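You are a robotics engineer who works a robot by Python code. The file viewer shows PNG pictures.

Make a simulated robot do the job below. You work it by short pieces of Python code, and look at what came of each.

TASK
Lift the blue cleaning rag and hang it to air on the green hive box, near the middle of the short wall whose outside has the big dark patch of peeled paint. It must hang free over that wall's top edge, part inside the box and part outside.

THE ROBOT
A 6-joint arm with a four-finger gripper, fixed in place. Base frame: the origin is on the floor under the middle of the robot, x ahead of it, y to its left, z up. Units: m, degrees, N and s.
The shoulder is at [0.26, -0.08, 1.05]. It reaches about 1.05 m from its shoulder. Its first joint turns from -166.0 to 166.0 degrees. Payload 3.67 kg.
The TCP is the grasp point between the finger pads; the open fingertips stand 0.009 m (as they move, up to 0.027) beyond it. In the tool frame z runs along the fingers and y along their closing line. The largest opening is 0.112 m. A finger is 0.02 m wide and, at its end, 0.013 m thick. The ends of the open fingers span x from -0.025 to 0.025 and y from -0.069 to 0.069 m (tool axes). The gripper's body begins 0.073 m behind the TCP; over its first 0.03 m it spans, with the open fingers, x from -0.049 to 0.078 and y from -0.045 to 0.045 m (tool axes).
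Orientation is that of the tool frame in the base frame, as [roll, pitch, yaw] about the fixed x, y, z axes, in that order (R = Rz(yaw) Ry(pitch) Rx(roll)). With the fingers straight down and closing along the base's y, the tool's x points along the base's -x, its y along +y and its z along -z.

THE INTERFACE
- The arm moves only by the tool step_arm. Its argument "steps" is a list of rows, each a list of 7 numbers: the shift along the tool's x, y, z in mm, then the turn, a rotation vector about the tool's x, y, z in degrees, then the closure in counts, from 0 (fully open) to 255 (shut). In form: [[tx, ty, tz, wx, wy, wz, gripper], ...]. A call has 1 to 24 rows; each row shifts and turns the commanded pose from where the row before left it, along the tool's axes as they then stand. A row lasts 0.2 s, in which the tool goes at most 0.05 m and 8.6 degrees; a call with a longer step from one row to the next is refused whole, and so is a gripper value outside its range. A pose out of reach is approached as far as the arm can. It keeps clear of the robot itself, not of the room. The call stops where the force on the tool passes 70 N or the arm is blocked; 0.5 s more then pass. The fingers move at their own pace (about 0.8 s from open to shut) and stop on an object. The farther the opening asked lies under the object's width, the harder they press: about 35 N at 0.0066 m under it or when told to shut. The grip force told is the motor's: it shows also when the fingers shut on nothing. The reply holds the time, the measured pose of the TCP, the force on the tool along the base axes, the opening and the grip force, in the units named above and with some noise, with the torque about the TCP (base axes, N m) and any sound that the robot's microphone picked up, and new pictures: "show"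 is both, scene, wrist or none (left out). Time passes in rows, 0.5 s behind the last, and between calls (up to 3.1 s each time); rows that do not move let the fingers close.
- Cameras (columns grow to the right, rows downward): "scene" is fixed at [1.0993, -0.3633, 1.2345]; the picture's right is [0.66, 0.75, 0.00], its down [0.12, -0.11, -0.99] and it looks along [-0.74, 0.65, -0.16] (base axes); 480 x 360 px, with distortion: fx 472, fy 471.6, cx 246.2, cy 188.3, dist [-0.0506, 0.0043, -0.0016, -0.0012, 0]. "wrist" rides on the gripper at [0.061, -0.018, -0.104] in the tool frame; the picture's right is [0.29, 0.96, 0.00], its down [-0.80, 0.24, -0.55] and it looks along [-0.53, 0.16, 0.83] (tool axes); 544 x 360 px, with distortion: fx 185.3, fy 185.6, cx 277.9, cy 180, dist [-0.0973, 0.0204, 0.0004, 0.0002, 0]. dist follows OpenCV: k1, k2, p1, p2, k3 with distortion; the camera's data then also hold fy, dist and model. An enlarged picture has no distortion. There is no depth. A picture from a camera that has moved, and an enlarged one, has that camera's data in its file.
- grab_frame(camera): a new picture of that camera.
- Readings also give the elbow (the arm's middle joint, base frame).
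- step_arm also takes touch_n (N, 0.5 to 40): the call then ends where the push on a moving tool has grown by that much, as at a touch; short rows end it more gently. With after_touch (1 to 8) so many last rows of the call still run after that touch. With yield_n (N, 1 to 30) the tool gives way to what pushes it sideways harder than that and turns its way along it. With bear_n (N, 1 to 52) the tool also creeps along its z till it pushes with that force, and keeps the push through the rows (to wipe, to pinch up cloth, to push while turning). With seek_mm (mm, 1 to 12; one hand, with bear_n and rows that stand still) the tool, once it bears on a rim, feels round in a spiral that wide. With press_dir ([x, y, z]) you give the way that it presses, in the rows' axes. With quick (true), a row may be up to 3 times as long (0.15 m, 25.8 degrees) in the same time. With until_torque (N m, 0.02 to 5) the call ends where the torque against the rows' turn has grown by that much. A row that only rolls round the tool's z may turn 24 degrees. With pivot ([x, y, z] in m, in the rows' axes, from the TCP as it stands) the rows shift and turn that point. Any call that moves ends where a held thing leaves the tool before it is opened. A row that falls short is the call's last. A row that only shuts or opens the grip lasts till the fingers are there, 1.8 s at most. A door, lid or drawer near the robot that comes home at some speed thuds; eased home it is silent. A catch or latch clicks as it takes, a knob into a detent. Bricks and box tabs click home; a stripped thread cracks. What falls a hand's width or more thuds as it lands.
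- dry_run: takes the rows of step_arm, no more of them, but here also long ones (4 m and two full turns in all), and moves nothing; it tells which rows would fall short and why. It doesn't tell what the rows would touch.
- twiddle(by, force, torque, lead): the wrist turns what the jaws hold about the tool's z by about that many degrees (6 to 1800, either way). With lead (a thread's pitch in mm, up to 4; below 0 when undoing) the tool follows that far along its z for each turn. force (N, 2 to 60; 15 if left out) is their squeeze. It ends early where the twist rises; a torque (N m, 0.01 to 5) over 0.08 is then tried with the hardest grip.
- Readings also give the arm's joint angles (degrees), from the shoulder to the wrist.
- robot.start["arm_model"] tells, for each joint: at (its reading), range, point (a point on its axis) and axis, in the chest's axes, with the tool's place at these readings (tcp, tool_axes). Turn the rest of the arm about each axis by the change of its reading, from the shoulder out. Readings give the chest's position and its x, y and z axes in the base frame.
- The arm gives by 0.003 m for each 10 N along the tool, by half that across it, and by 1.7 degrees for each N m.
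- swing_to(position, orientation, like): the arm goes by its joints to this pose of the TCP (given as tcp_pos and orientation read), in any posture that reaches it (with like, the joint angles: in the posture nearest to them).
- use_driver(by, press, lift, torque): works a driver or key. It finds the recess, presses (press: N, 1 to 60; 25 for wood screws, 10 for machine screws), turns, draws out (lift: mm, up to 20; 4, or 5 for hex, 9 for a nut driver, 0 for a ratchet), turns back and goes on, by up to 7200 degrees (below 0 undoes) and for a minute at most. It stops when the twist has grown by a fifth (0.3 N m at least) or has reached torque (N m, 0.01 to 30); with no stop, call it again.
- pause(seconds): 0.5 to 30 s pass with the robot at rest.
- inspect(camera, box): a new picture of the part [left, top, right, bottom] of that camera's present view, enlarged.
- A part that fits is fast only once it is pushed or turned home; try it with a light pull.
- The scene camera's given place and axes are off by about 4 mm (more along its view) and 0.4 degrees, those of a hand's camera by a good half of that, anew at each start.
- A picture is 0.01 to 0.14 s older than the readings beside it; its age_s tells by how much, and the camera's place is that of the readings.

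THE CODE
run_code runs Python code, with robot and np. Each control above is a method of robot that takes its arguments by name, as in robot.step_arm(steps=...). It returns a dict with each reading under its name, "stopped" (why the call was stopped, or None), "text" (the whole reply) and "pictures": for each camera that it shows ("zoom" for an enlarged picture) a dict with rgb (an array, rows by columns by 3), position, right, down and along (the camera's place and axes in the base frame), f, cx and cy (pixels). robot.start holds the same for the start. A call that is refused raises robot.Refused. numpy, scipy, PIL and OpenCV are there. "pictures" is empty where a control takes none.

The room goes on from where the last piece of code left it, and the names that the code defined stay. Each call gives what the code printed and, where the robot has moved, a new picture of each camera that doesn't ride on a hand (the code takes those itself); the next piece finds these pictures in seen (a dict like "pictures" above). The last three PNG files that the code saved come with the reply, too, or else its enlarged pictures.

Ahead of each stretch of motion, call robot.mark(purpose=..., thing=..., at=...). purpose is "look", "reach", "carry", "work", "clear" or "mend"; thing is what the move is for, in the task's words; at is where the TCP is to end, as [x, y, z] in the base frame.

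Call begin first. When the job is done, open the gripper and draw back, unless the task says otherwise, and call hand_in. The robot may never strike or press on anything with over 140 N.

Request:
begin()

```text
The code runs in /workdir/runs/start0.
clock: 0.0
tcp_pos: [0.4635, -0.069, 1.2334]
orientation: [-180.0, -0.1, -179.9]
ft_force: [0.4, 0.2, 0.9]
wrist_torque: [0.02, -0.03, 0.0]
grip_width: 0.1122
grip_force: 0.0
joint angles: [-23.5, -31.5, 0.0, 121.8, 0.0, 89.6, 23.4]
elbow: [0.0861, -0.1527, 1.4339]
chest position: [0.2605, 0.0006, 1.049]
chest axes: [[1.0, 0.0004, -0.001], [-0.0004, 1.0, 0.0005], [0.001, -0.0005, 1.0]]
at 0 s; pictures: scene
```

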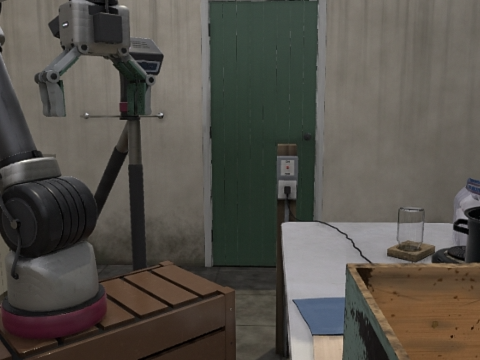

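```python
from PIL import Image
import cv2
print({k:v for k,v in robot.start.items() if k!='pictures'})
def sv(p,name,s=1):
    im=Image.fromarray(np.asarray(p['rgb']).astype(np.uint8))
    if s!=1: im=im.resize((int(im.width*s),int(im.height*s)),Image.LANCZOS)
    im.save(name)
w0=robot.grab_frame(camera='wrist')['pictures']['wrist']
s0=robot.grab_frame(camera='scene')['pictures']['scene']
print({k:v for k,v in w0.items() if k!='rgb'})
print({k:v for k,v in s0.items() if k!='rgb'})
sv(w0,'w0.png',2); sv(s0,'s0.png',2)
```

```text
{'stopped': None, 'text': 'clock: 0.0\ntcp_pos: [0.4635, -0.069, 1.2334]\norientation: [-180.0, -0.1, -179.9]\nft_force: [0.4, 0.2, 0.9]\nwrist_torque: [0.02, -0.03, 0.0]\ngrip_width: 0.1122\ngrip_force: 0.0\njoint angles: [-23.5, -31.5, 0.0, 121.8, 0.0, 89.6, 23.4]\nelbow: [0.0861, -0.1527, 1.4339]\nchest position: [0.2605, 0.0006, 1.049]\nchest axes: [[1.0, 0.0004, -0.001], [-0.0004, 1.0, 0.0005], [0.001, -0.0005, 1.0]]', 'clock': 0.0, 'tcp_pos': [0.4635, -0.069, 1.2334], 'orientation': [-180.0, -0.1, -179.9], 'ft_force': [0.4, 0.2, 0.9], 'wrist_torque': [0.02, -0.03, 0.0], 'grip_width': 0.1122, 'grip_force': 0.0, 'joint angles': [-23.5, -31.5, 0.0, 121.8, 0.0, 89.6, 23.4], 'elbow': [0.0861, -0.1527, 1.4339], 'chest position': [0.2605, 0.0006, 1.049], 'chest axes': [[1.0, 0.0004, -0.001], [-0.0004, 1.0, 0.0005], [0.001, -0.0005, 1.0]], 'arm_model': {'at': [-23.46, -31.45, 0.0, 121.78, -0.01, 89.62, 23.41], 'range': [[-164.0, 164.0], [-84.0, 118.0], [0.0, 0.0], [2.0, 147.0], [-164.0, 164.0], [-115.0, 115.0], [-172.0, 172.0]], 'point': [[-0.0009, -0.0796, -0.1489], [-0.0011, -0.0795, 0.0011], [-0.0621, -0.1059, 0.1095], [-0.1731, -0.1538, 0.3835], [-0.0625, -0.1058, 0.423], [0.1995, -0.0673, 0.4218], [0.1996, -0.0673, 0.3518]], 'axis': [[0.001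, -0.0005, -1.0], [-0.3981, 0.9173, -0.0008], [0.0, 0.0, 0.0], [-0.3981, 0.9173, -0.0008], [0.9173, 0.3981, -0.005], [-0.3981, 0.9173, -0.001], [0.0019, -0.0003, -1.0]], 'slides': [False, False, False, False, False, False, False], 'tcp': [0.1999, -0.0673, 0.1853], 'tool_axes': [[-1.0, -0.0009, -0.0019], [-0.0009, 1.0, -0.0003], [0.0019, -0.0003, -1.0]]}}
{'position': array([ 0.4019, -0.0863,  1.3372]), 'right': array([-2.896e-01,  9.571e-01,  4.000e-04]), 'down': array([0.7975, 0.241 , 0.5531]), 'along': array([ 0.5293,  0.1605, -0.8331]), 'f': 185.3, 'cx': 277.9, 'cy': 180.0, 'fy': 185.6, 'dist': array([-0.0973,  0.0204,  0.0004,  0.0002,  0.    ]), 'model': 'radial', 'age_s': 0.027}
{'position': array([ 1.0993, -0.3633,  1.2345]), 'right': array([0.6631, 0.7485, 0.    ]), 'down': array([ 0.1233, -0.1092, -0.9863]), 'along': array([-0.7383,  0.654 , -0.1647]), 'f': 472.0, 'cx': 246.2, 'cy': 188.3, 'fy': 471.6, 'dist': array([-0.0506,  0.0043, -0.0016, -0.0012,  0.    ]), 'model': 'radial', 'age_s': 0.077}
at 0 s; pictures: w0.png, s0.png
```

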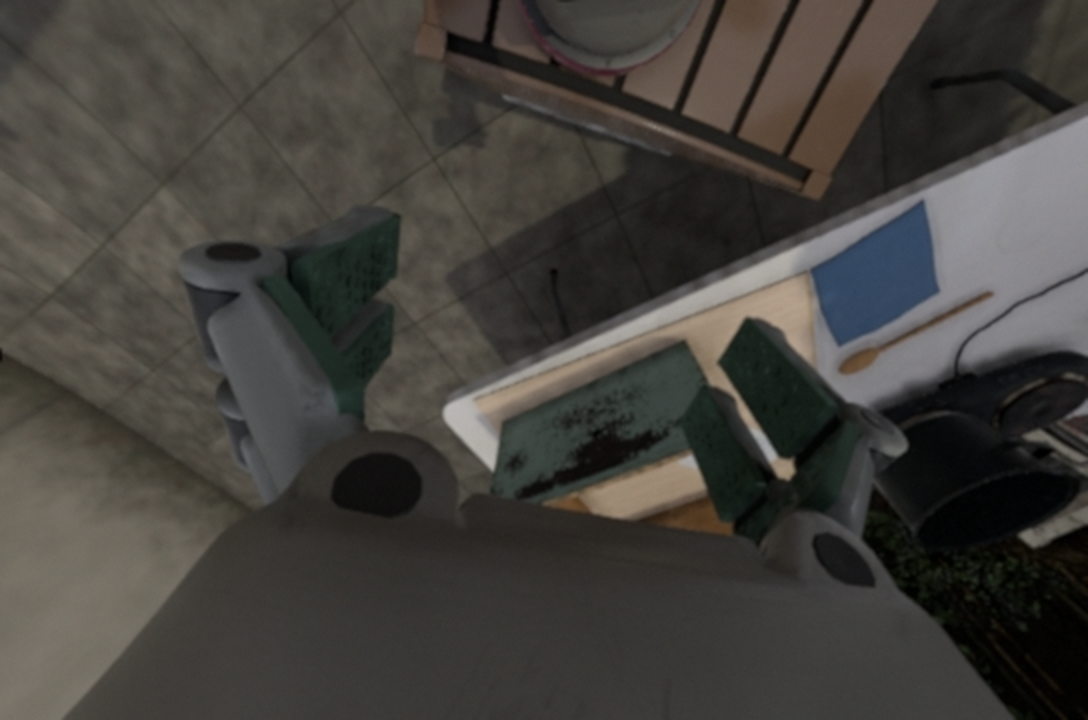

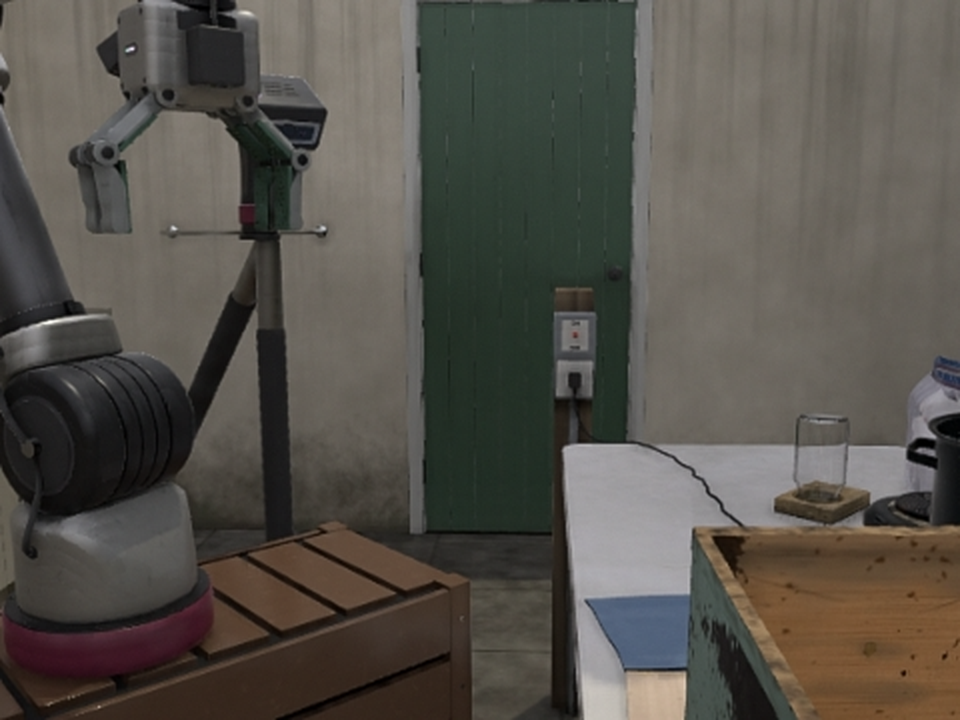

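```python
z1=robot.inspect(camera='scene',box=[270,230,440,360])['pictures']['zoom']
z2=robot.inspect(camera='wrist',box=[380,80,520,200])['pictures']['zoom']
z3=robot.inspect(camera='wrist',box=[210,130,420,290])['pictures']['zoom']
for z,n in ((z1,'z1'),(z2,'z2'),(z3,'z3')):
    print({k:v for k,v in z.items() if k!='rgb'}, z['rgb'].shape); sv(z,n+'.png')
```

```text
{'position': array([ 1.0993, -0.3633,  1.2345]), 'right': array([0.6631, 0.7485, 0.    ]), 'down': array([ 0.1233, -0.1092, -0.9863]), 'along': array([-0.7383,  0.654 , -0.1647]), 'f': 1268.2, 'cx': -57.4, 'cy': -112.3, 'age_s': 0.077} (358, 480, 3)
{'position': array([ 0.4019, -0.0863,  1.3372]), 'right': array([-2.896e-01,  9.571e-01,  4.000e-04]), 'down': array([0.7975, 0.241 , 0.5531]), 'along': array([ 0.5293,  0.1605, -0.8331]), 'f': 490.1, 'cx': -229.1, 'cy': 299.1, 'age_s': 0.027} (358, 544, 3)
{'position': array([ 0.4019, -0.0863,  1.3372]), 'right': array([-2.896e-01,  9.571e-01,  4.000e-04]), 'down': array([0.7975, 0.241 , 0.5531]), 'along': array([ 0.5293,  0.1605, -0.8331]), 'f': 384.3, 'cx': 185.2, 'cy': 110.3, 'age_s': 0.027} (358, 544, 3)
at 0 s; pictures: z1.png, z2.png, z3.png
```

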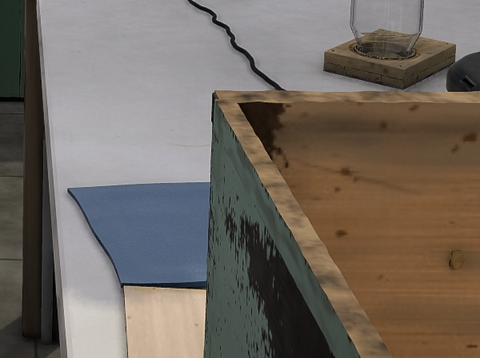

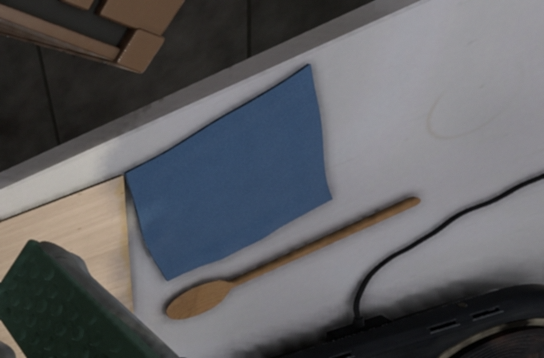

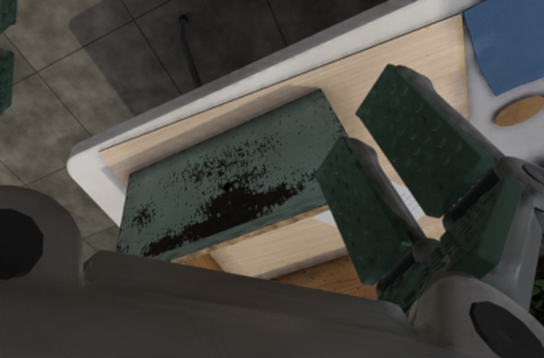

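```python
def ray(p,u,v):
    if 'dist' in p and p['dist'] is not None:
        K=np.array([[p['f'],0,p['cx']],[0,p.get('fy',p['f']),p['cy']],[0,0,1]])
        x,y=cv2.undistortPointsIter(np.array([[[u,v]]],float),K,np.array(p['dist'],float),None,None,(3,100,1e-9))[0,0]
    else:
        x=(u-p['cx'])/p['f']; y=(v-p['cy'])/p['f']
    d=np.array(p['along'])+x*np.array(p['right'])+y*np.array(p['down'])
    return np.array(p['position']),d/np.linalg.norm(d)
def tri(*rs):
    A=np.zeros((3,3));b=np.zeros(3)
    for o,d in rs:
        M=np.eye(3)-np.outer(d,d);A+=M;b+=M@o
    x=np.linalg.solve(A,b)
    return x.round(4),[round(float(np.linalg.norm(np.cross(x-o,d))),4) for o,d in rs]
def onz(p,u,v,z):
    o,d=ray(p,u,v); return (o+d*(z-o[2])/d[2]).round(4)
def proj(p,X):
    X=np.array(X)-p['position']; c=np.array([X@p['right'],X@p['down'],X@p['along']])
    x,y=c[0]/c[2],c[1]/c[2]
    if 'dist' in p:
        k1,k2,p1,p2,k3=p['dist']; r=x*x+y*y; s=1+k1*r+k2*r*r+k3*r**3
        x,y=x*s+2*p1*x*y+p2*(r+2*x*x), y*s+p1*(r+2*y*y)+2*p2*x*y
    return np.array([p['cx']+p['f']*x,p['cy']+p.get('fy',p['f'])*y])
print(tri(ray(z1,68,189),ray(z2,309,64)))
print(tri(ray(z1,122,285),ray(z2,126,173)))
print(tri(ray(z1,124,287),ray(z2,123,177)))
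for z in (0.78,0.8,0.82):
    print(z,[onz(z2,*q,z) for q in [(309,64),(126,173),(167,280),(332,199),(166,312),(418,201)]])
    print('  box',[onz(z3,*q,z) for q in [(320,88),(130,174),(100,151)]])
```

```text
(array([0.309 , 0.5014, 0.7453]), [0.0022, 0.0022])
(array([0.4704, 0.3928, 0.7436]), [0.0025, 0.0025])
(array([0.4752, 0.3905, 0.7451]), [0.0033, 0.0033])
0.78 [array([0.315 , 0.4698, 0.78  ]), array([0.4672, 0.3662, 0.78  ]), array([0.5742, 0.5168, 0.78  ]), array([0.4224, 0.6249, 0.78  ]), array([0.6177, 0.5528, 0.78  ]), array([0.3944, 0.7265, 0.78  ])]
  box [array([0.6476, 0.2243, 0.78  ]), array([ 0.9303, -0.039 ,  0.78  ]), array([ 0.8896, -0.1051,  0.78  ])]
0.8 [array([0.3181, 0.4498, 0.8   ]), array([0.4649, 0.35  , 0.8   ]), array([0.568 , 0.4951, 0.8   ]), array([0.4217, 0.5994, 0.8   ]), array([0.6099, 0.5298, 0.8   ]), array([0.3947, 0.6973, 0.8   ])]
  box [array([0.6388, 0.2132, 0.8   ]), array([ 0.9113, -0.0407,  0.8   ]), array([ 0.8721, -0.1044,  0.8   ])]
0.82 [array([0.3212, 0.4298, 0.82  ]), array([0.4625, 0.3338, 0.82  ]), array([0.5618, 0.4735, 0.82  ]), array([0.421 , 0.5739, 0.82  ]), array([0.6022, 0.5069, 0.82  ]), array([0.3949, 0.6681, 0.82  ])]
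  box [array([0.63 , 0.202, 0.82 ]), array([ 0.8923, -0.0424,  0.82  ]), array([ 0.8546, -0.1038,  0.82  ])]
at 0 s; pictures: none, as the robot has not moved
```

```python
z=0.745
print([onz(z2,*q,z) for q in [(309,64),(126,173),(167,280),(332,199),(166,312),(418,201)]])
for z in (0.745,0.75,0.76): print('  box',[onz(z3,*q,z) for q in [(320,88),(130,174),(100,151)]])
for z in (0.95,0.97,0.99,1.0,1.01):
    print(z,'scene',[onz(z1,*q,z) for q in [(215,92),(362,357),(238,103),(392,357),(479,94)]])
    print('    wrist',[onz(z3,*q,z) for q in [(172,262),(326,205),(117,250)]])
z4=robot.inspect(camera='wrist',box=[235,160,375,275])['pictures']['zoom']
z5=robot.inspect(camera='scene',box=[330,250,480,360])['pictures']['zoom']
sv(z4,'z4.png',2);sv(z5,'z5.png',2)
```

```text
[array([0.3096, 0.5047, 0.745 ]), array([0.4713, 0.3947, 0.745 ]), array([0.585 , 0.5546, 0.745 ]), array([0.4237, 0.6696, 0.745 ]), array([0.6312, 0.5929, 0.745 ]), array([0.3939, 0.7775, 0.745 ])]
  box [array([0.663 , 0.2438, 0.745 ]), array([ 0.9634, -0.036 ,  0.745 ]), array([ 0.9202, -0.1063,  0.745 ])]
  box [array([0.6608, 0.241 , 0.75  ]), array([ 0.9587, -0.0364,  0.75  ]), array([ 0.9158, -0.1061,  0.75  ])]
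  box [array([0.6564, 0.2355, 0.76  ]), array([ 0.9492, -0.0373,  0.76  ]), array([ 0.9071, -0.1058,  0.76  ])]
0.95 scene [array([0.5929, 0.3376, 0.95  ]), array([0.845 , 0.0992, 0.95  ]), array([0.6171, 0.3303, 0.95  ]), array([0.8535, 0.1087, 0.95  ]), array([0.7162, 0.4704, 0.95  ])]
    wrist [array([0.9398, 0.054 , 0.95  ]), array([0.7463, 0.2308, 0.95  ]), array([ 0.9352, -0.0384,  0.95  ])]
0.97 scene [array([0.6285, 0.2883, 0.97  ]), array([0.8629, 0.0667, 0.97  ]), array([0.651 , 0.2816, 0.97  ]), array([0.8707, 0.0755, 0.97  ]), array([0.7432, 0.4118, 0.97  ])]
    wrist [array([0.912 , 0.0468, 0.97  ]), array([0.7285, 0.2144, 0.97  ]), array([ 0.9076, -0.0408,  0.97  ])]
0.99 scene [array([0.6641, 0.239 , 0.99  ]), array([0.8808, 0.0342, 0.99  ]), array([0.6849, 0.2328, 0.99  ]), array([0.888 , 0.0424, 0.99  ]), array([0.7701, 0.3532, 0.99  ])]
    wrist [array([0.8842, 0.0395, 0.99  ]), array([0.7108, 0.1981, 0.99  ]), array([ 0.8801, -0.0433,  0.99  ])]
1.0 scene [array([0.6819, 0.2144, 1.    ]), array([0.8897, 0.0179, 1.    ]), array([0.7019, 0.2084, 1.    ]), array([0.8967, 0.0258, 1.    ]), array([0.7836, 0.3239, 1.    ])]
    wrist [array([0.8703, 0.0359, 1.    ]), array([0.7019, 0.1899, 1.    ]), array([ 0.8663, -0.0446,  1.    ])]
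1.01 scene [array([0.6997, 0.1898, 1.01  ]), array([0.8987, 0.0017, 1.01  ]), array([0.7188, 0.1841, 1.01  ]), array([0.9053, 0.0092, 1.01  ]), array([0.797 , 0.2946, 1.01  ])]
    wrist [array([0.8564, 0.0323, 1.01  ]), array([0.693 , 0.1817, 1.01  ]), array([ 0.8526, -0.0458,  1.01  ])]
at 0 s; pictures: z4.png, z5.png
```

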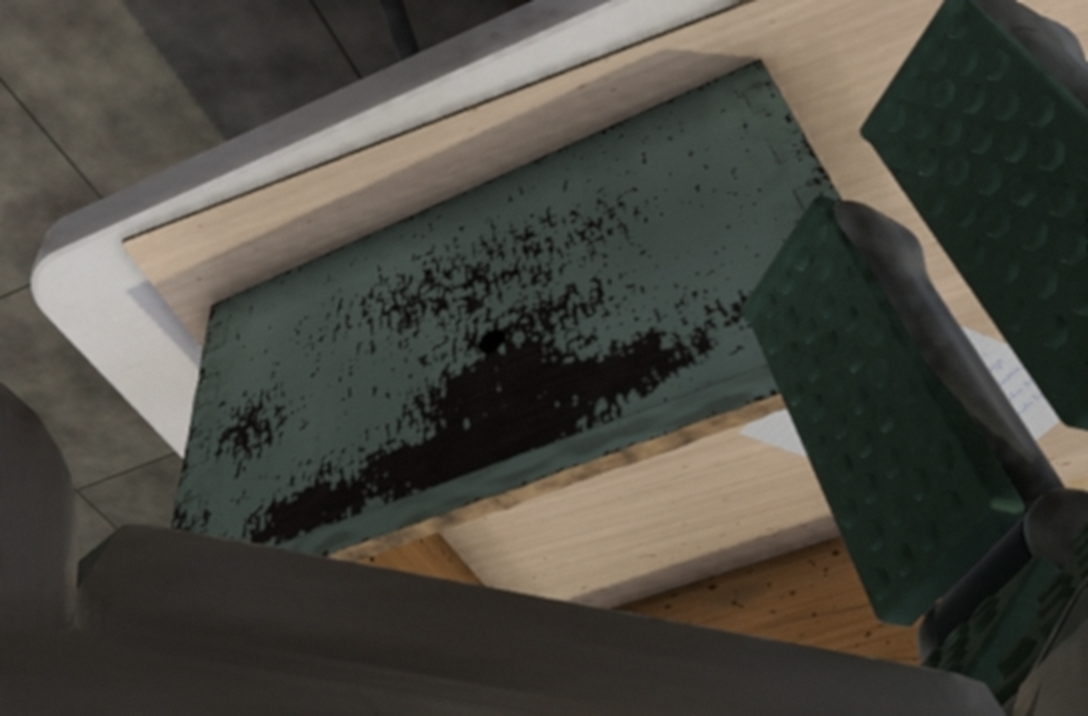

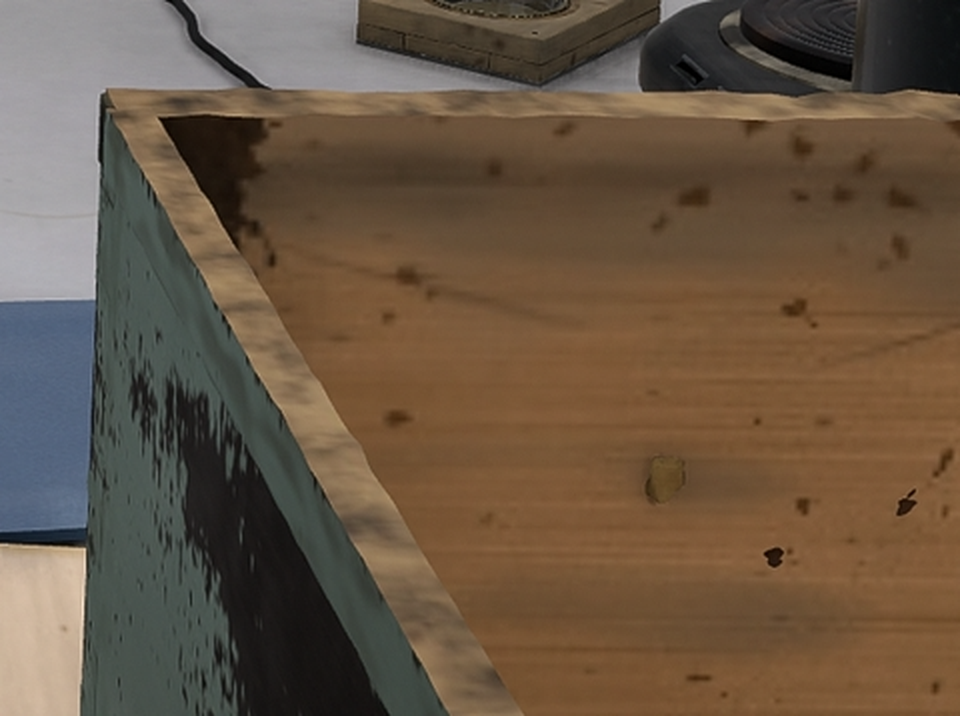

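```python
from scipy.spatial.transform import Rotation as Rot, Slerp
def Rof(r): return Rot.from_euler('xyz',r['orientation'],degrees=True)
def Rdown(ydir,tilt=0):
    y=np.array([ydir[0],ydir[1],0.]);y/=np.linalg.norm(y);z=np.array([0,0,-1.]);x=np.cross(y,z)
    return Rot.from_matrix(np.c_[x,y,z])*Rot.from_rotvec([np.radians(tilt),0,0])
def rows_from(p0,R0,P,Rs,G):
    out=[];p=np.array(p0,float);R=R0
    for q,Q,g in zip(P,Rs,G):
        t=R.inv().apply(np.array(q)-p)*1000; w=(R.inv()*Q).as_rotvec(degrees=True)
        out.append([*map(float,t.round(3)),*map(float,w.round(3)),int(round(g))]);p=np.array(q);R=Q
    return out
def ease(n,a=0.25):
    t=(np.arange(n)+.5)/n; v=np.minimum(1,np.minimum(t,1-t)/a+0.1); s=np.cumsum(v); return s/s[-1]
def bez(C,s):
    from math import comb
    C=np.array(C,float);k=len(C)-1;t=np.linspace(0,1,500)
    B=sum(comb(k,i)*((1-t)**(k-i)*t**i)[:,None]*C[i] for i in range(k+1))
    L=np.r_[0,np.cumsum(np.linalg.norm(np.diff(B,axis=0),axis=1))]
    return np.array([np.interp(s*L[-1],L,B[:,j]) for j in range(3)]).T
def plan(r,C,R1,g0,g1,n):
    s=ease(n);p0=r['tcp_pos'];R0=Rof(r)
    P=bez([p0]+list(C),s);Rs=Slerp([0,1],Rot.concatenate([R0,R1]))(np.clip(s,0,1))
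    return rows_from(p0,R0,P,Rs,g0+(g1-g0)*s),P
A,B,C_,D=map(np.array,[(0.3096,0.5047),(0.4713,0.3947),(0.585,0.5546),(0.4237,0.6696)])
e=(C_-D)/np.linalg.norm(C_-D); m=np.array([-e[1],e[0]]); print(e,m)
g=(C_+D)/2-0.036*m; print(g)
Rg=Rdown(m)
cur=robot.start
tgt=[g[0],g[1],0.85]
rows,P=plan(cur,[[0.47,0.3,1.2],[g[0],g[1]-0.02,1.02],tgt],Rg,0,150,23)
print(np.abs(np.linalg.norm(np.array(rows)[:,:3],axis=1)).max())
d=robot.dry_run(steps=rows);print(d['text'])
```

```text
[ 0.81424478 -0.5805217 ] [0.5805217  0.81424478]
[0.48345122 0.58278719]
43.811621894196065
every row is in reach
at 0 s; pictures: scene
```

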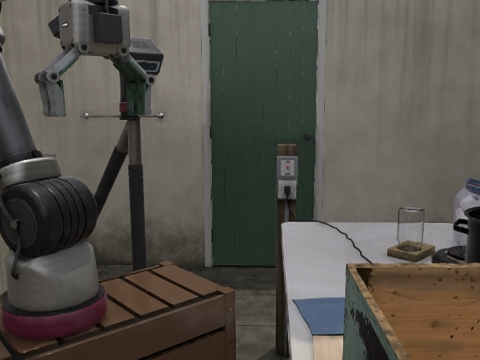

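```python
robot.mark(purpose='reach',thing='blue cleaning rag',at=[float(x) for x in tgt])
cur=robot.step_arm(steps=rows,show='wrist');print(cur['text'])
w1=cur['pictures']['wrist'];sv(w1,'w1.png',2)
```

```text
clock: 5.8
tcp_pos: [0.4824, 0.5842, 0.8508]
orientation: [179.9, 0.0, 144.7]
ft_force: [0.0, 0.0, 0.0]
wrist_torque: [-0.02, -0.03, -0.01]
grip_width: 0.0473
grip_force: 0.1
joint angles: [-77.2, 53.1, 0.0, 72.0, -0.1, 54.6, 112.6]
elbow: [0.3401, 0.2735, 1.274]
joints allow a turn about the tool's z of: [60.0, -280.0]
chest position: [0.2612, 0.0012, 1.0491]
chest axes: [[1.0, 0.0, -0.0013], [0.0, 1.0, -0.0016], [0.0013, 0.0016, 1.0]]
at 6 s; pictures: scene, w1.png
```

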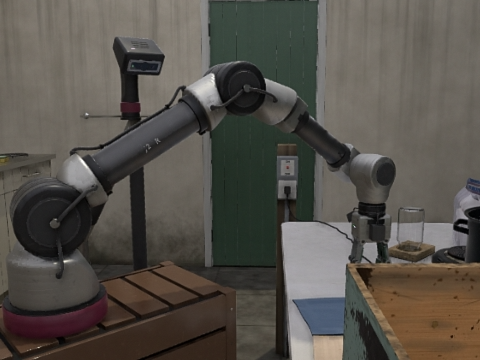

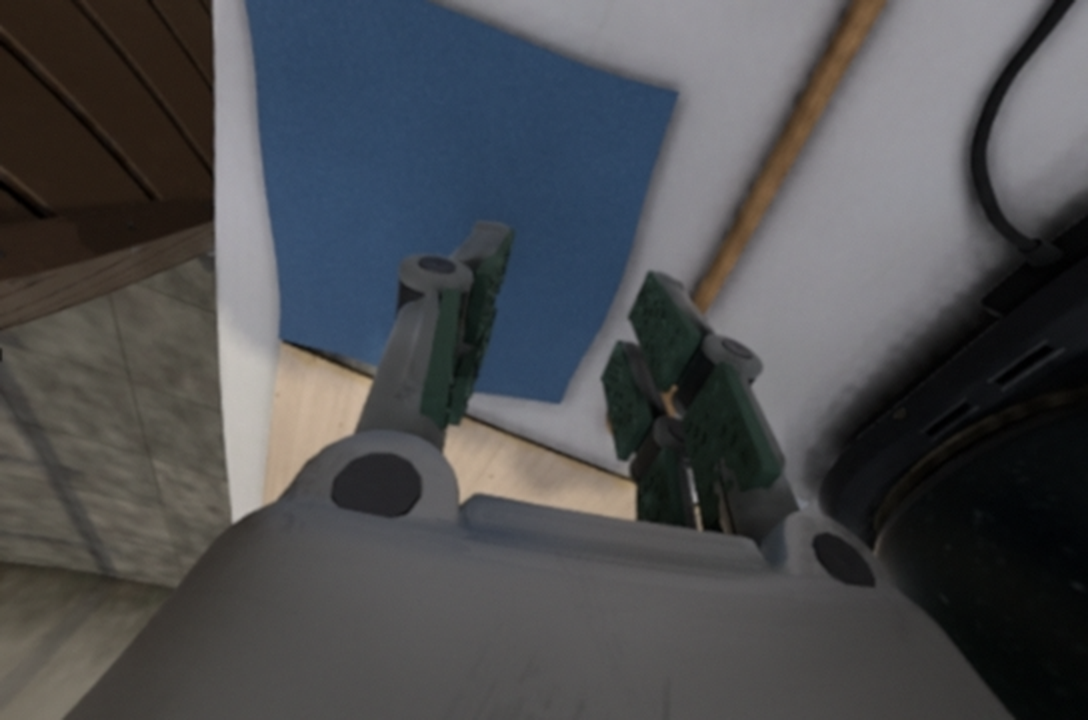

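```python
print({k:v for k,v in w1.items() if k!='rgb'})
def h(u,v): return (u+.5)/2-.5,(v+.5)/2-.5
print(tri(ray(w1,*h(678,92)),ray(z2,332,199)))
print(tri(ray(w1,*h(561,402)),ray(z2,167,280)))
print(tri(ray(w1,*h(280,339)),ray(z2,126,173)))
for z in (0.745,0.75):
    pts=[onz(w1,*h(*q),z) for q in [(678,92),(655,170),(633,250),(605,320),(561,402),(280,339),(266,190),(247,0),(435,0)]]
    for p in pts: print(p, np.round([(p[:2]-g)@e,(p[:2]-g)@m],4))
print(np.array(cur['tcp_pos'][:2])-g)
```

```text
{'position': array([0.422 , 0.6034, 0.9546]), 'right': array([0.3171, 0.9484, 0.0029]), 'down': array([ 0.7892, -0.2655,  0.5538]), 'along': array([ 0.526 , -0.1733, -0.8326]), 'f': 185.3, 'cx': 277.9, 'cy': 180.0, 'fy': 185.6, 'dist': array([-0.0973,  0.0204,  0.0004,  0.0002,  0.    ]), 'model': 'radial', 'age_s': 0.056}
(array([0.4251, 0.662 , 0.751 ]), [0.0016, 0.0016])
(array([0.5854, 0.5521, 0.7486]), [0.0016, 0.0016])
(array([0.4731, 0.391 , 0.7502]), [0.0024, 0.0024])
[0.4269 0.6637 0.745 ] [-0.093   0.0331]
[0.4582 0.646  0.745 ] [-0.0573  0.0368]
[0.4964 0.6256 0.745 ] [-0.0143  0.0424]
[0.535  0.5989 0.745 ] [0.0326 0.043 ]
[0.5902 0.5515 0.745 ] [0.1051 0.0365]
[0.4769 0.3854 0.745 ] [ 0.1093 -0.1645]
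[0.3965 0.4439 0.745 ] [ 0.0098 -0.1636]
[0.329  0.4906 0.745 ] [-0.0722 -0.1647]
[0.3584 0.5694 0.745 ] [-0.0941 -0.0835]
[0.4268 0.6623 0.75  ] [-0.0923  0.0319]
[0.4574 0.6449 0.75  ] [-0.0573  0.0355]
[0.4946 0.625  0.75  ] [-0.0154  0.0408]
[0.5323 0.599  0.75  ] [0.0304 0.0416]
[0.5862 0.5527 0.75  ] [0.1011 0.0351]
[0.4756 0.3906 0.75  ] [ 0.1052 -0.161 ]
[0.3971 0.4477 0.75  ] [ 0.0081 -0.1601]
[0.3312 0.4933 0.75  ] [-0.072  -0.1612]
[0.3599 0.5702 0.75  ] [-0.0933 -0.082 ]
[-0.00105122  0.00141281]
at 6 s; pictures: none, as the robot has not moved
```

```python
g2=g+0.005*e+0.001*m
robot.mark(purpose='reach',thing='blue cleaning rag',at=[float(g2[0]),float(g2[1]),0.772])
rows,P=plan(cur,[[g2[0],g2[1],0.788]],Rg,150,150,4)
cur=robot.step_arm(steps=rows);print(cur['text'])
cur=robot.step_arm(steps=[[0,0,3,0,0,0,150]]*9,touch_n=3,show='wrist');print(cur['text'])
w2=cur['pictures']['wrist'];sv(w2,'w2.png',2)
```

```text
clock: 7.0
tcp_pos: [0.4891, 0.5803, 0.7873]
orientation: [-179.9, 0.1, 144.2]
ft_force: [-0.6, -0.5, -0.8]
wrist_torque: [0.03, 0.0, -0.03]
grip_width: 0.0473
grip_force: 0.1
joint angles: [-76.6, 58.2, 0.0, 72.3, 0.0, 49.5, 112.4]
elbow: [0.3476, 0.2883, 1.2382]
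joints allow a turn about the tool's z of: [60.0, -280.0]
chest position: [0.2612, 0.0012, 1.0491]
chest axes: [[1.0, 0.0, -0.0013], [0.0, 1.0, -0.0016], [0.0013, 0.0016, 1.0]]
clock: 9.1
tcp_pos: [0.4906, 0.5811, 0.7713]
orientation: [-179.9, 0.1, 144.2]
ft_force: [0.0, -0.2, 1.9]
wrist_torque: [0.0, 0.0, -0.06]
grip_width: 0.0446
grip_force: 0.5
joint angles: [-76.5, 59.7, 0.0, 71.8, 0.0, 48.5, 112.4]
elbow: [0.3494, 0.2926, 1.2276]
joints allow a turn about the tool's z of: [60.0, -280.0]
chest position: [0.2612, 0.0011, 1.0491]
chest axes: [[1.0, 0.0, -0.0012], [0.0, 1.0, -0.0016], [0.0012, 0.0016, 1.0]]
stopped in row 8: the force on the tool changed by as much as was asked; the commanded pose now lies on the row's line, as far along as the tool got
at 9 s; pictures: scene, w2.png
```

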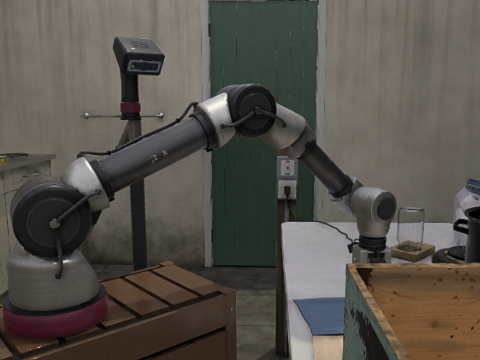

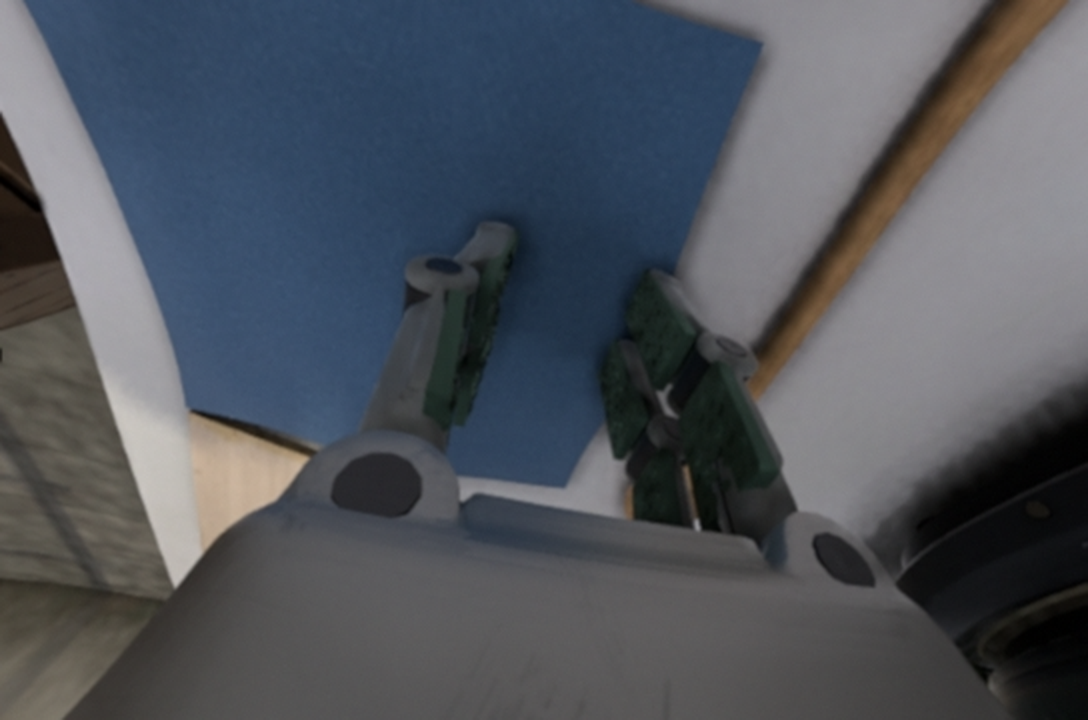

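```python
robot.mark(purpose='reach',thing='blue cleaning rag',at=[0.4906,0.5811,0.771])
cur=robot.step_arm(steps=[[0,0,0,0,0,0,150]]*2+[[0,0,0,0,0,0,255]]*3,bear_n=7,show='wrist');print(cur['text'])
w3=cur['pictures']['wrist'];sv(w3,'w3.png',2)
```

```text
clock: 15.0
tcp_pos: [0.4895, 0.5811, 0.7703]
orientation: [-180.0, 0.0, 144.2]
ft_force: [2.0, 0.5, 7.2]
mean force: [0.81, 0.21, 6.54]
wrist_torque: [-0.03, 0.01, 0.03]
grip_width: 0.0069
grip_force: 5.1
joint angles: [-76.6, 59.8, 0.0, 71.8, 0.0, 48.3, 112.4]
elbow: [0.3494, 0.2926, 1.2276]
joints allow a turn about the tool's z of: [60.0, -280.0]
chest position: [0.2611, 0.001, 1.0491]
chest axes: [[1.0, 0.0, -0.0012], [0.0, 1.0, -0.0014], [0.0012, 0.0014, 1.0]]
at 15 s; pictures: scene, w3.png
```

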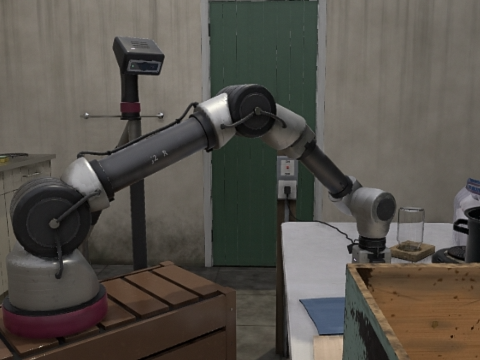

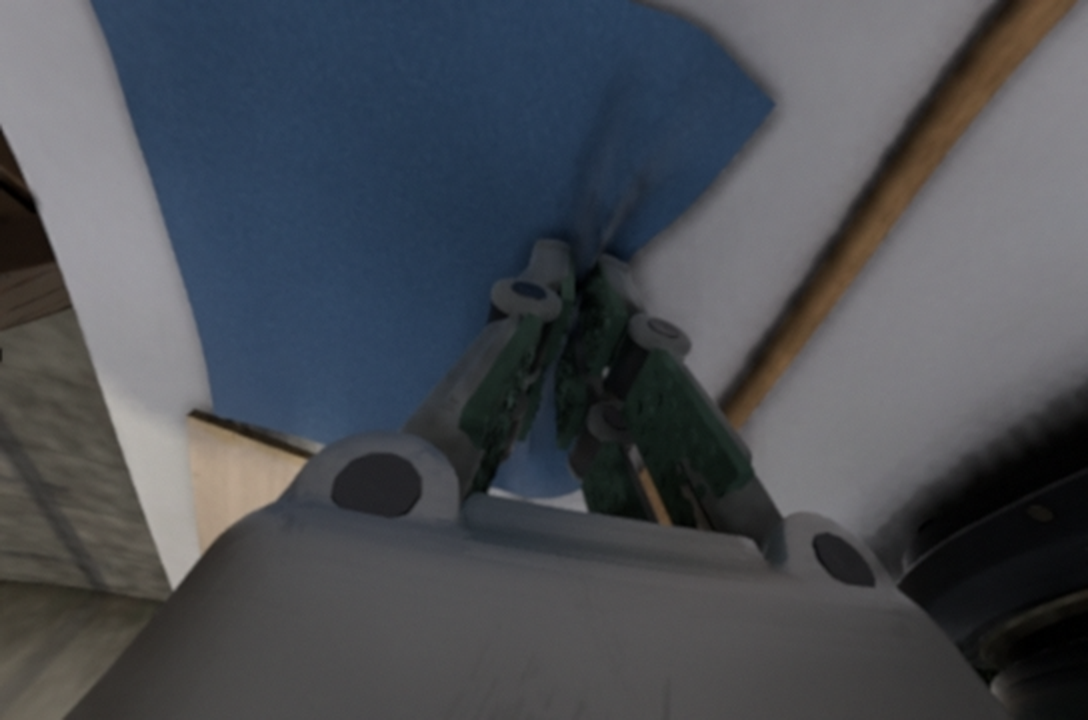

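```python
wdir=np.array([0.958-0.664,-0.036-0.239]);wdir/=np.linalg.norm(wdir);nn=np.array([-wdir[1],wdir[0]]);print(wdir,nn)
Rw=Rdown(nn)
tgt=[0.475,0.42,1.05]
robot.mark(purpose='carry',thing='blue cleaning rag',at=tgt)
rows,P=plan(cur,[[0.4895,0.581,0.86],[0.44,0.50,1.0],tgt],Rw,255,255,14)
cur=robot.step_arm(steps=rows,show='wrist');print(cur['text'])
w4=cur['pictures']['wrist'];sv(w4,'w4.png',2)
z6=robot.inspect(camera='scene',box=[220,200,420,350])['pictures']['zoom'];sv(z6,'z6.png',2)
```

```text
[ 0.73031139 -0.68311439] [0.68311439 0.73031139]
clock: 18.2
tcp_pos: [0.4752, 0.4197, 1.047]
orientation: [179.9, 0.3, 137.2]
ft_force: [-0.3, -0.7, 0.9]
wrist_torque: [0.01, -0.01, 0.01]
grip_width: 0.0062
grip_force: 5.2
joint angles: [-74.2, 21.0, 0.0, 97.8, -0.4, 61.3, 117.2]
elbow: [0.3113, 0.1045, 1.4316]
joints allow a turn about the tool's z of: [50.0, -290.0]
chest position: [0.2615, 0.0012, 1.0487]
chest axes: [[1.0, 0.0001, -0.0012], [-0.0001, 1.0, -0.0009], [0.0012, 0.0009, 1.0]]
at 18 s; pictures: scene, w4.png, z6.png
```

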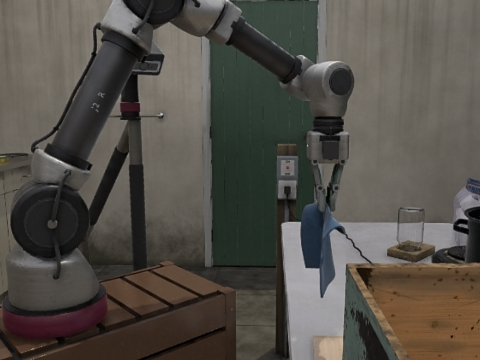

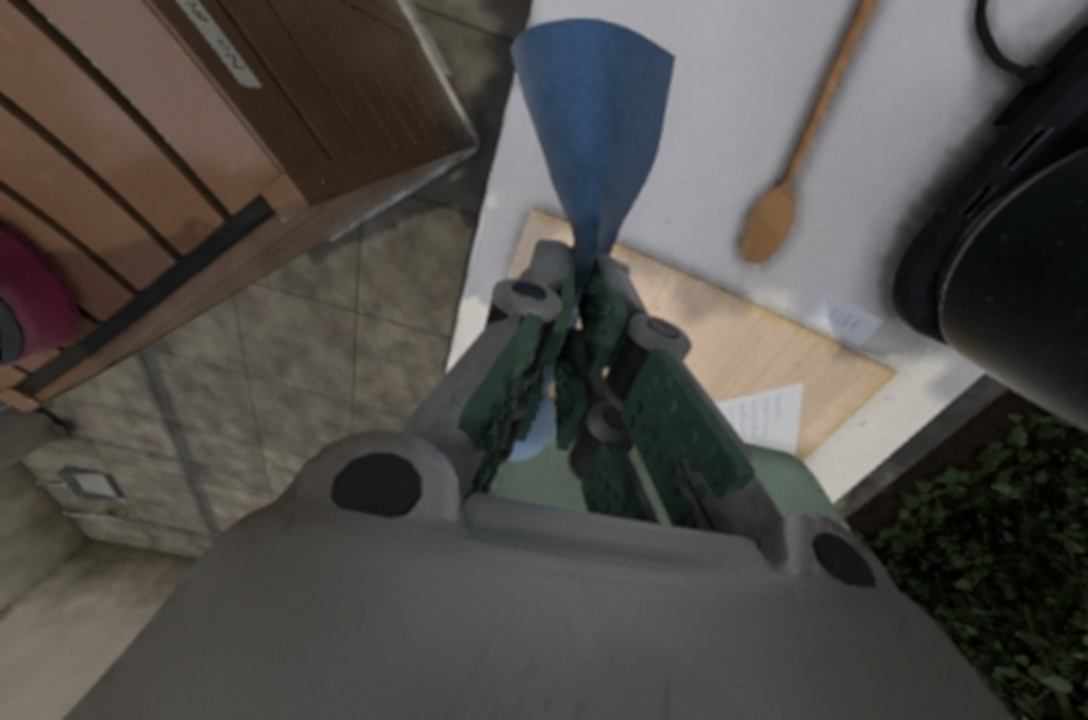

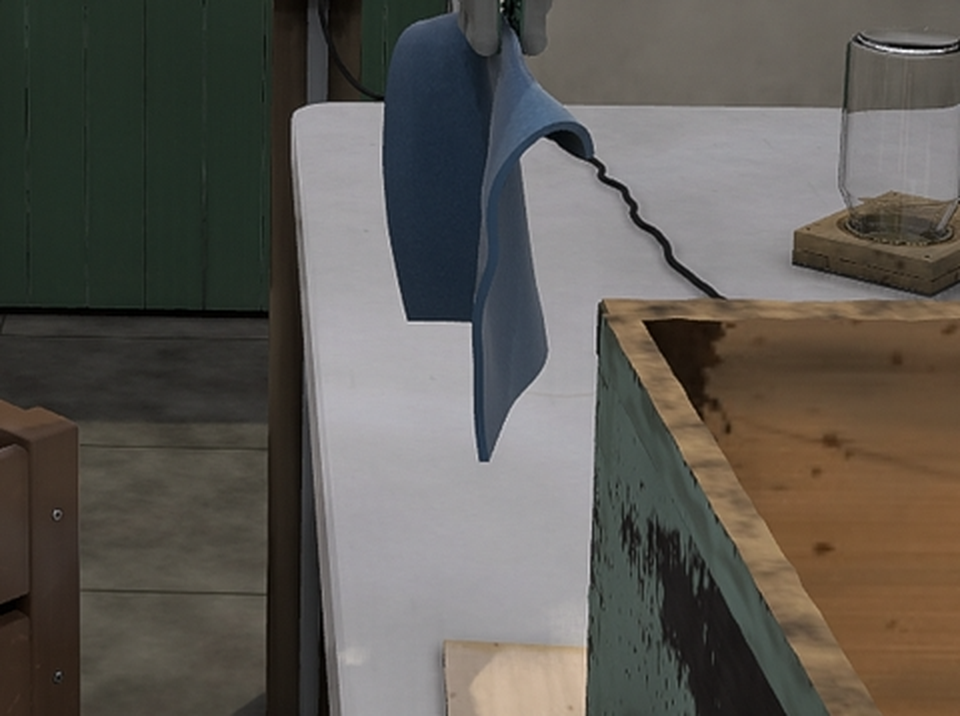

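```python
W=np.r_[wdir,0];N=np.r_[nn,0]
def onplane(p,u,v,X0,nv):
    o,d=ray(p,u,v); return o+d*((np.array(X0)-o)@nv)/(d@nv)
T=np.array(cur['tcp_pos'])
def loc(X,O): X=np.array(X)-O; return np.round([X@W,X@N,X[2]],4)
for nm,q,offs in [('tip',(485,55),[0.025]),('tipR',(535,55),[0.025]),('nearbot',(485,461),[0.05,0.09]),('midbot',(547,355),[0,-0.03]),('farbot',(408,320),[-0.09,-0.11]),('neartop',(590,157),[0.095]),('nearridge',(560,122),[0.1]),('farridge',(440,17),[-0.095])]:
    print(nm,[loc(onplane(z6,*h(*q),T+W*o,W),T) for o in offs])
for q in [(512,42),(580,18),(675,57)]:
    print([loc(onplane(w4,*h(*q),T+W*o,W),T) for o in (-0.085,-0.095)])
for z in (0.753,):
    print([onz(w4,*h(*q),z) for q in [(533,210),(895,372),(795,457),(745,445)]])
z7=robot.inspect(camera='scene',box=[275,190,385,305])['pictures']['zoom'];sv(z7,'z7.png',2)
```

```text
tip [array([ 0.025 , -0.013 , -0.0224])]
tipR [array([ 0.025 ,  0.0091, -0.0223])]
nearbot [array([ 0.05  , -0.0116, -0.2022]), array([ 0.09  , -0.0173, -0.1856])]
midbot [array([-0.    ,  0.0229, -0.1705]), array([-0.03  ,  0.028 , -0.1813])]
farbot [array([-0.09  , -0.0325, -0.1851]), array([-0.11  , -0.0305, -0.192 ])]
neartop [array([ 0.095 ,  0.0219, -0.0501])]
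nearridge [array([ 0.1   ,  0.0081, -0.0341])]
farridge [array([-0.095 , -0.0194, -0.0293])]
[array([-0.085 , -0.0462, -0.0921]), array([-0.095 , -0.0578, -0.1757])]
[array([-0.085 , -0.0203, -0.0117]), array([-0.095 , -0.0209, -0.0612])]
[array([-0.085 ,  0.0056, -0.0124]), array([-0.095 ,  0.016 , -0.0622])]
[array([0.4792, 0.3899, 0.753 ]), array([0.8876, 0.7556, 0.753 ]), array([1.0039, 0.6001, 0.753 ]), array([0.9331, 0.5268, 0.753 ])]
at 20 s; pictures: z7.png
```

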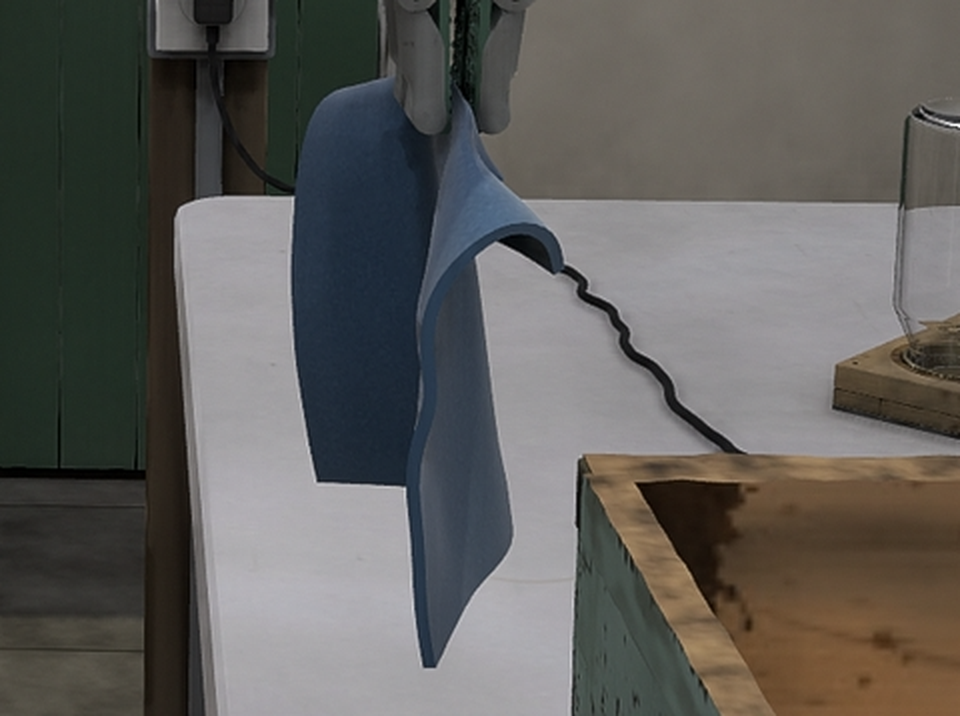

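```python
print('crate corner',tri(ray(w0,*h(818,199)),ray(s0,*h(469,579))))
K0=np.array([0.664,0.239,0.99])
def wp(w,n,z): return K0+W*w+N*n+np.array([0,0,z])
tgt=wp(0.2,-0.05,0.08)
rows,P=plan(cur,[wp(-0.18,-0.12,0.12),wp(0.15,-0.10,0.09),tgt],Rw,255,255,17)
print([loc(p,K0) for p in P])
robot.mark(purpose='carry',thing='blue cleaning rag',at=[float(x) for x in tgt])
cur=robot.step_arm(steps=rows,show='wrist');print(cur['text'])
w5=cur['pictures']['wrist'];sv(w5,'w5.png',2)
z8=robot.inspect(camera='scene',box=[260,195,480,360])['pictures']['zoom'];sv(z8,'z8.png',2)
```

```text
crate corner (array([0.3748, 0.2475, 0.8609]), [0.0025, 0.0025])
[array([-0.2571, -0.003 ,  0.0601]), array([-0.2469, -0.0148,  0.066 ]), array([-0.2287, -0.0307,  0.0737]), array([-0.2007, -0.048 ,  0.0817]), array([-0.1674, -0.0623,  0.0878]), array([-0.1324, -0.0729,  0.0919]), array([-0.0965, -0.0804,  0.0944]), array([-0.0601, -0.0854,  0.0957]), array([-0.0235, -0.0882,  0.0959]), array([ 0.0133, -0.089 ,  0.0953]), array([ 0.05  , -0.0878,  0.0939]), array([ 0.0866, -0.0847,  0.0918]), array([ 0.1229, -0.0793,  0.0891]), array([ 0.1558, -0.0715,  0.086 ]), array([ 0.1794, -0.063 ,  0.0832]), array([ 0.1939, -0.055 ,  0.0811]), array([ 0.2 , -0.05,  0.08])]
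clock: 24.5
tcp_pos: [0.7745, 0.0668, 1.0671]
orientation: [179.9, -0.3, 136.9]
ft_force: [0.3, 0.1, -0.4]
wrist_torque: [-0.01, -0.03, 0.03]
grip_width: 0.0062
grip_force: 5.4
joint angles: [-23.2, 18.7, 0.0, 97.8, 0.2, 63.5, 66.2]
elbow: [0.4181, -0.0105, 1.439]
joints allow a turn about the tool's z of: [100.0, -240.0]
chest position: [0.2614, 0.0002, 1.0498]
chest axes: [[1.0, 0.0, -0.0016], [0.0, 1.0, -0.0001], [0.0016, 0.0001, 1.0]]
at 25 s; pictures: scene, w5.png, z8.png
```

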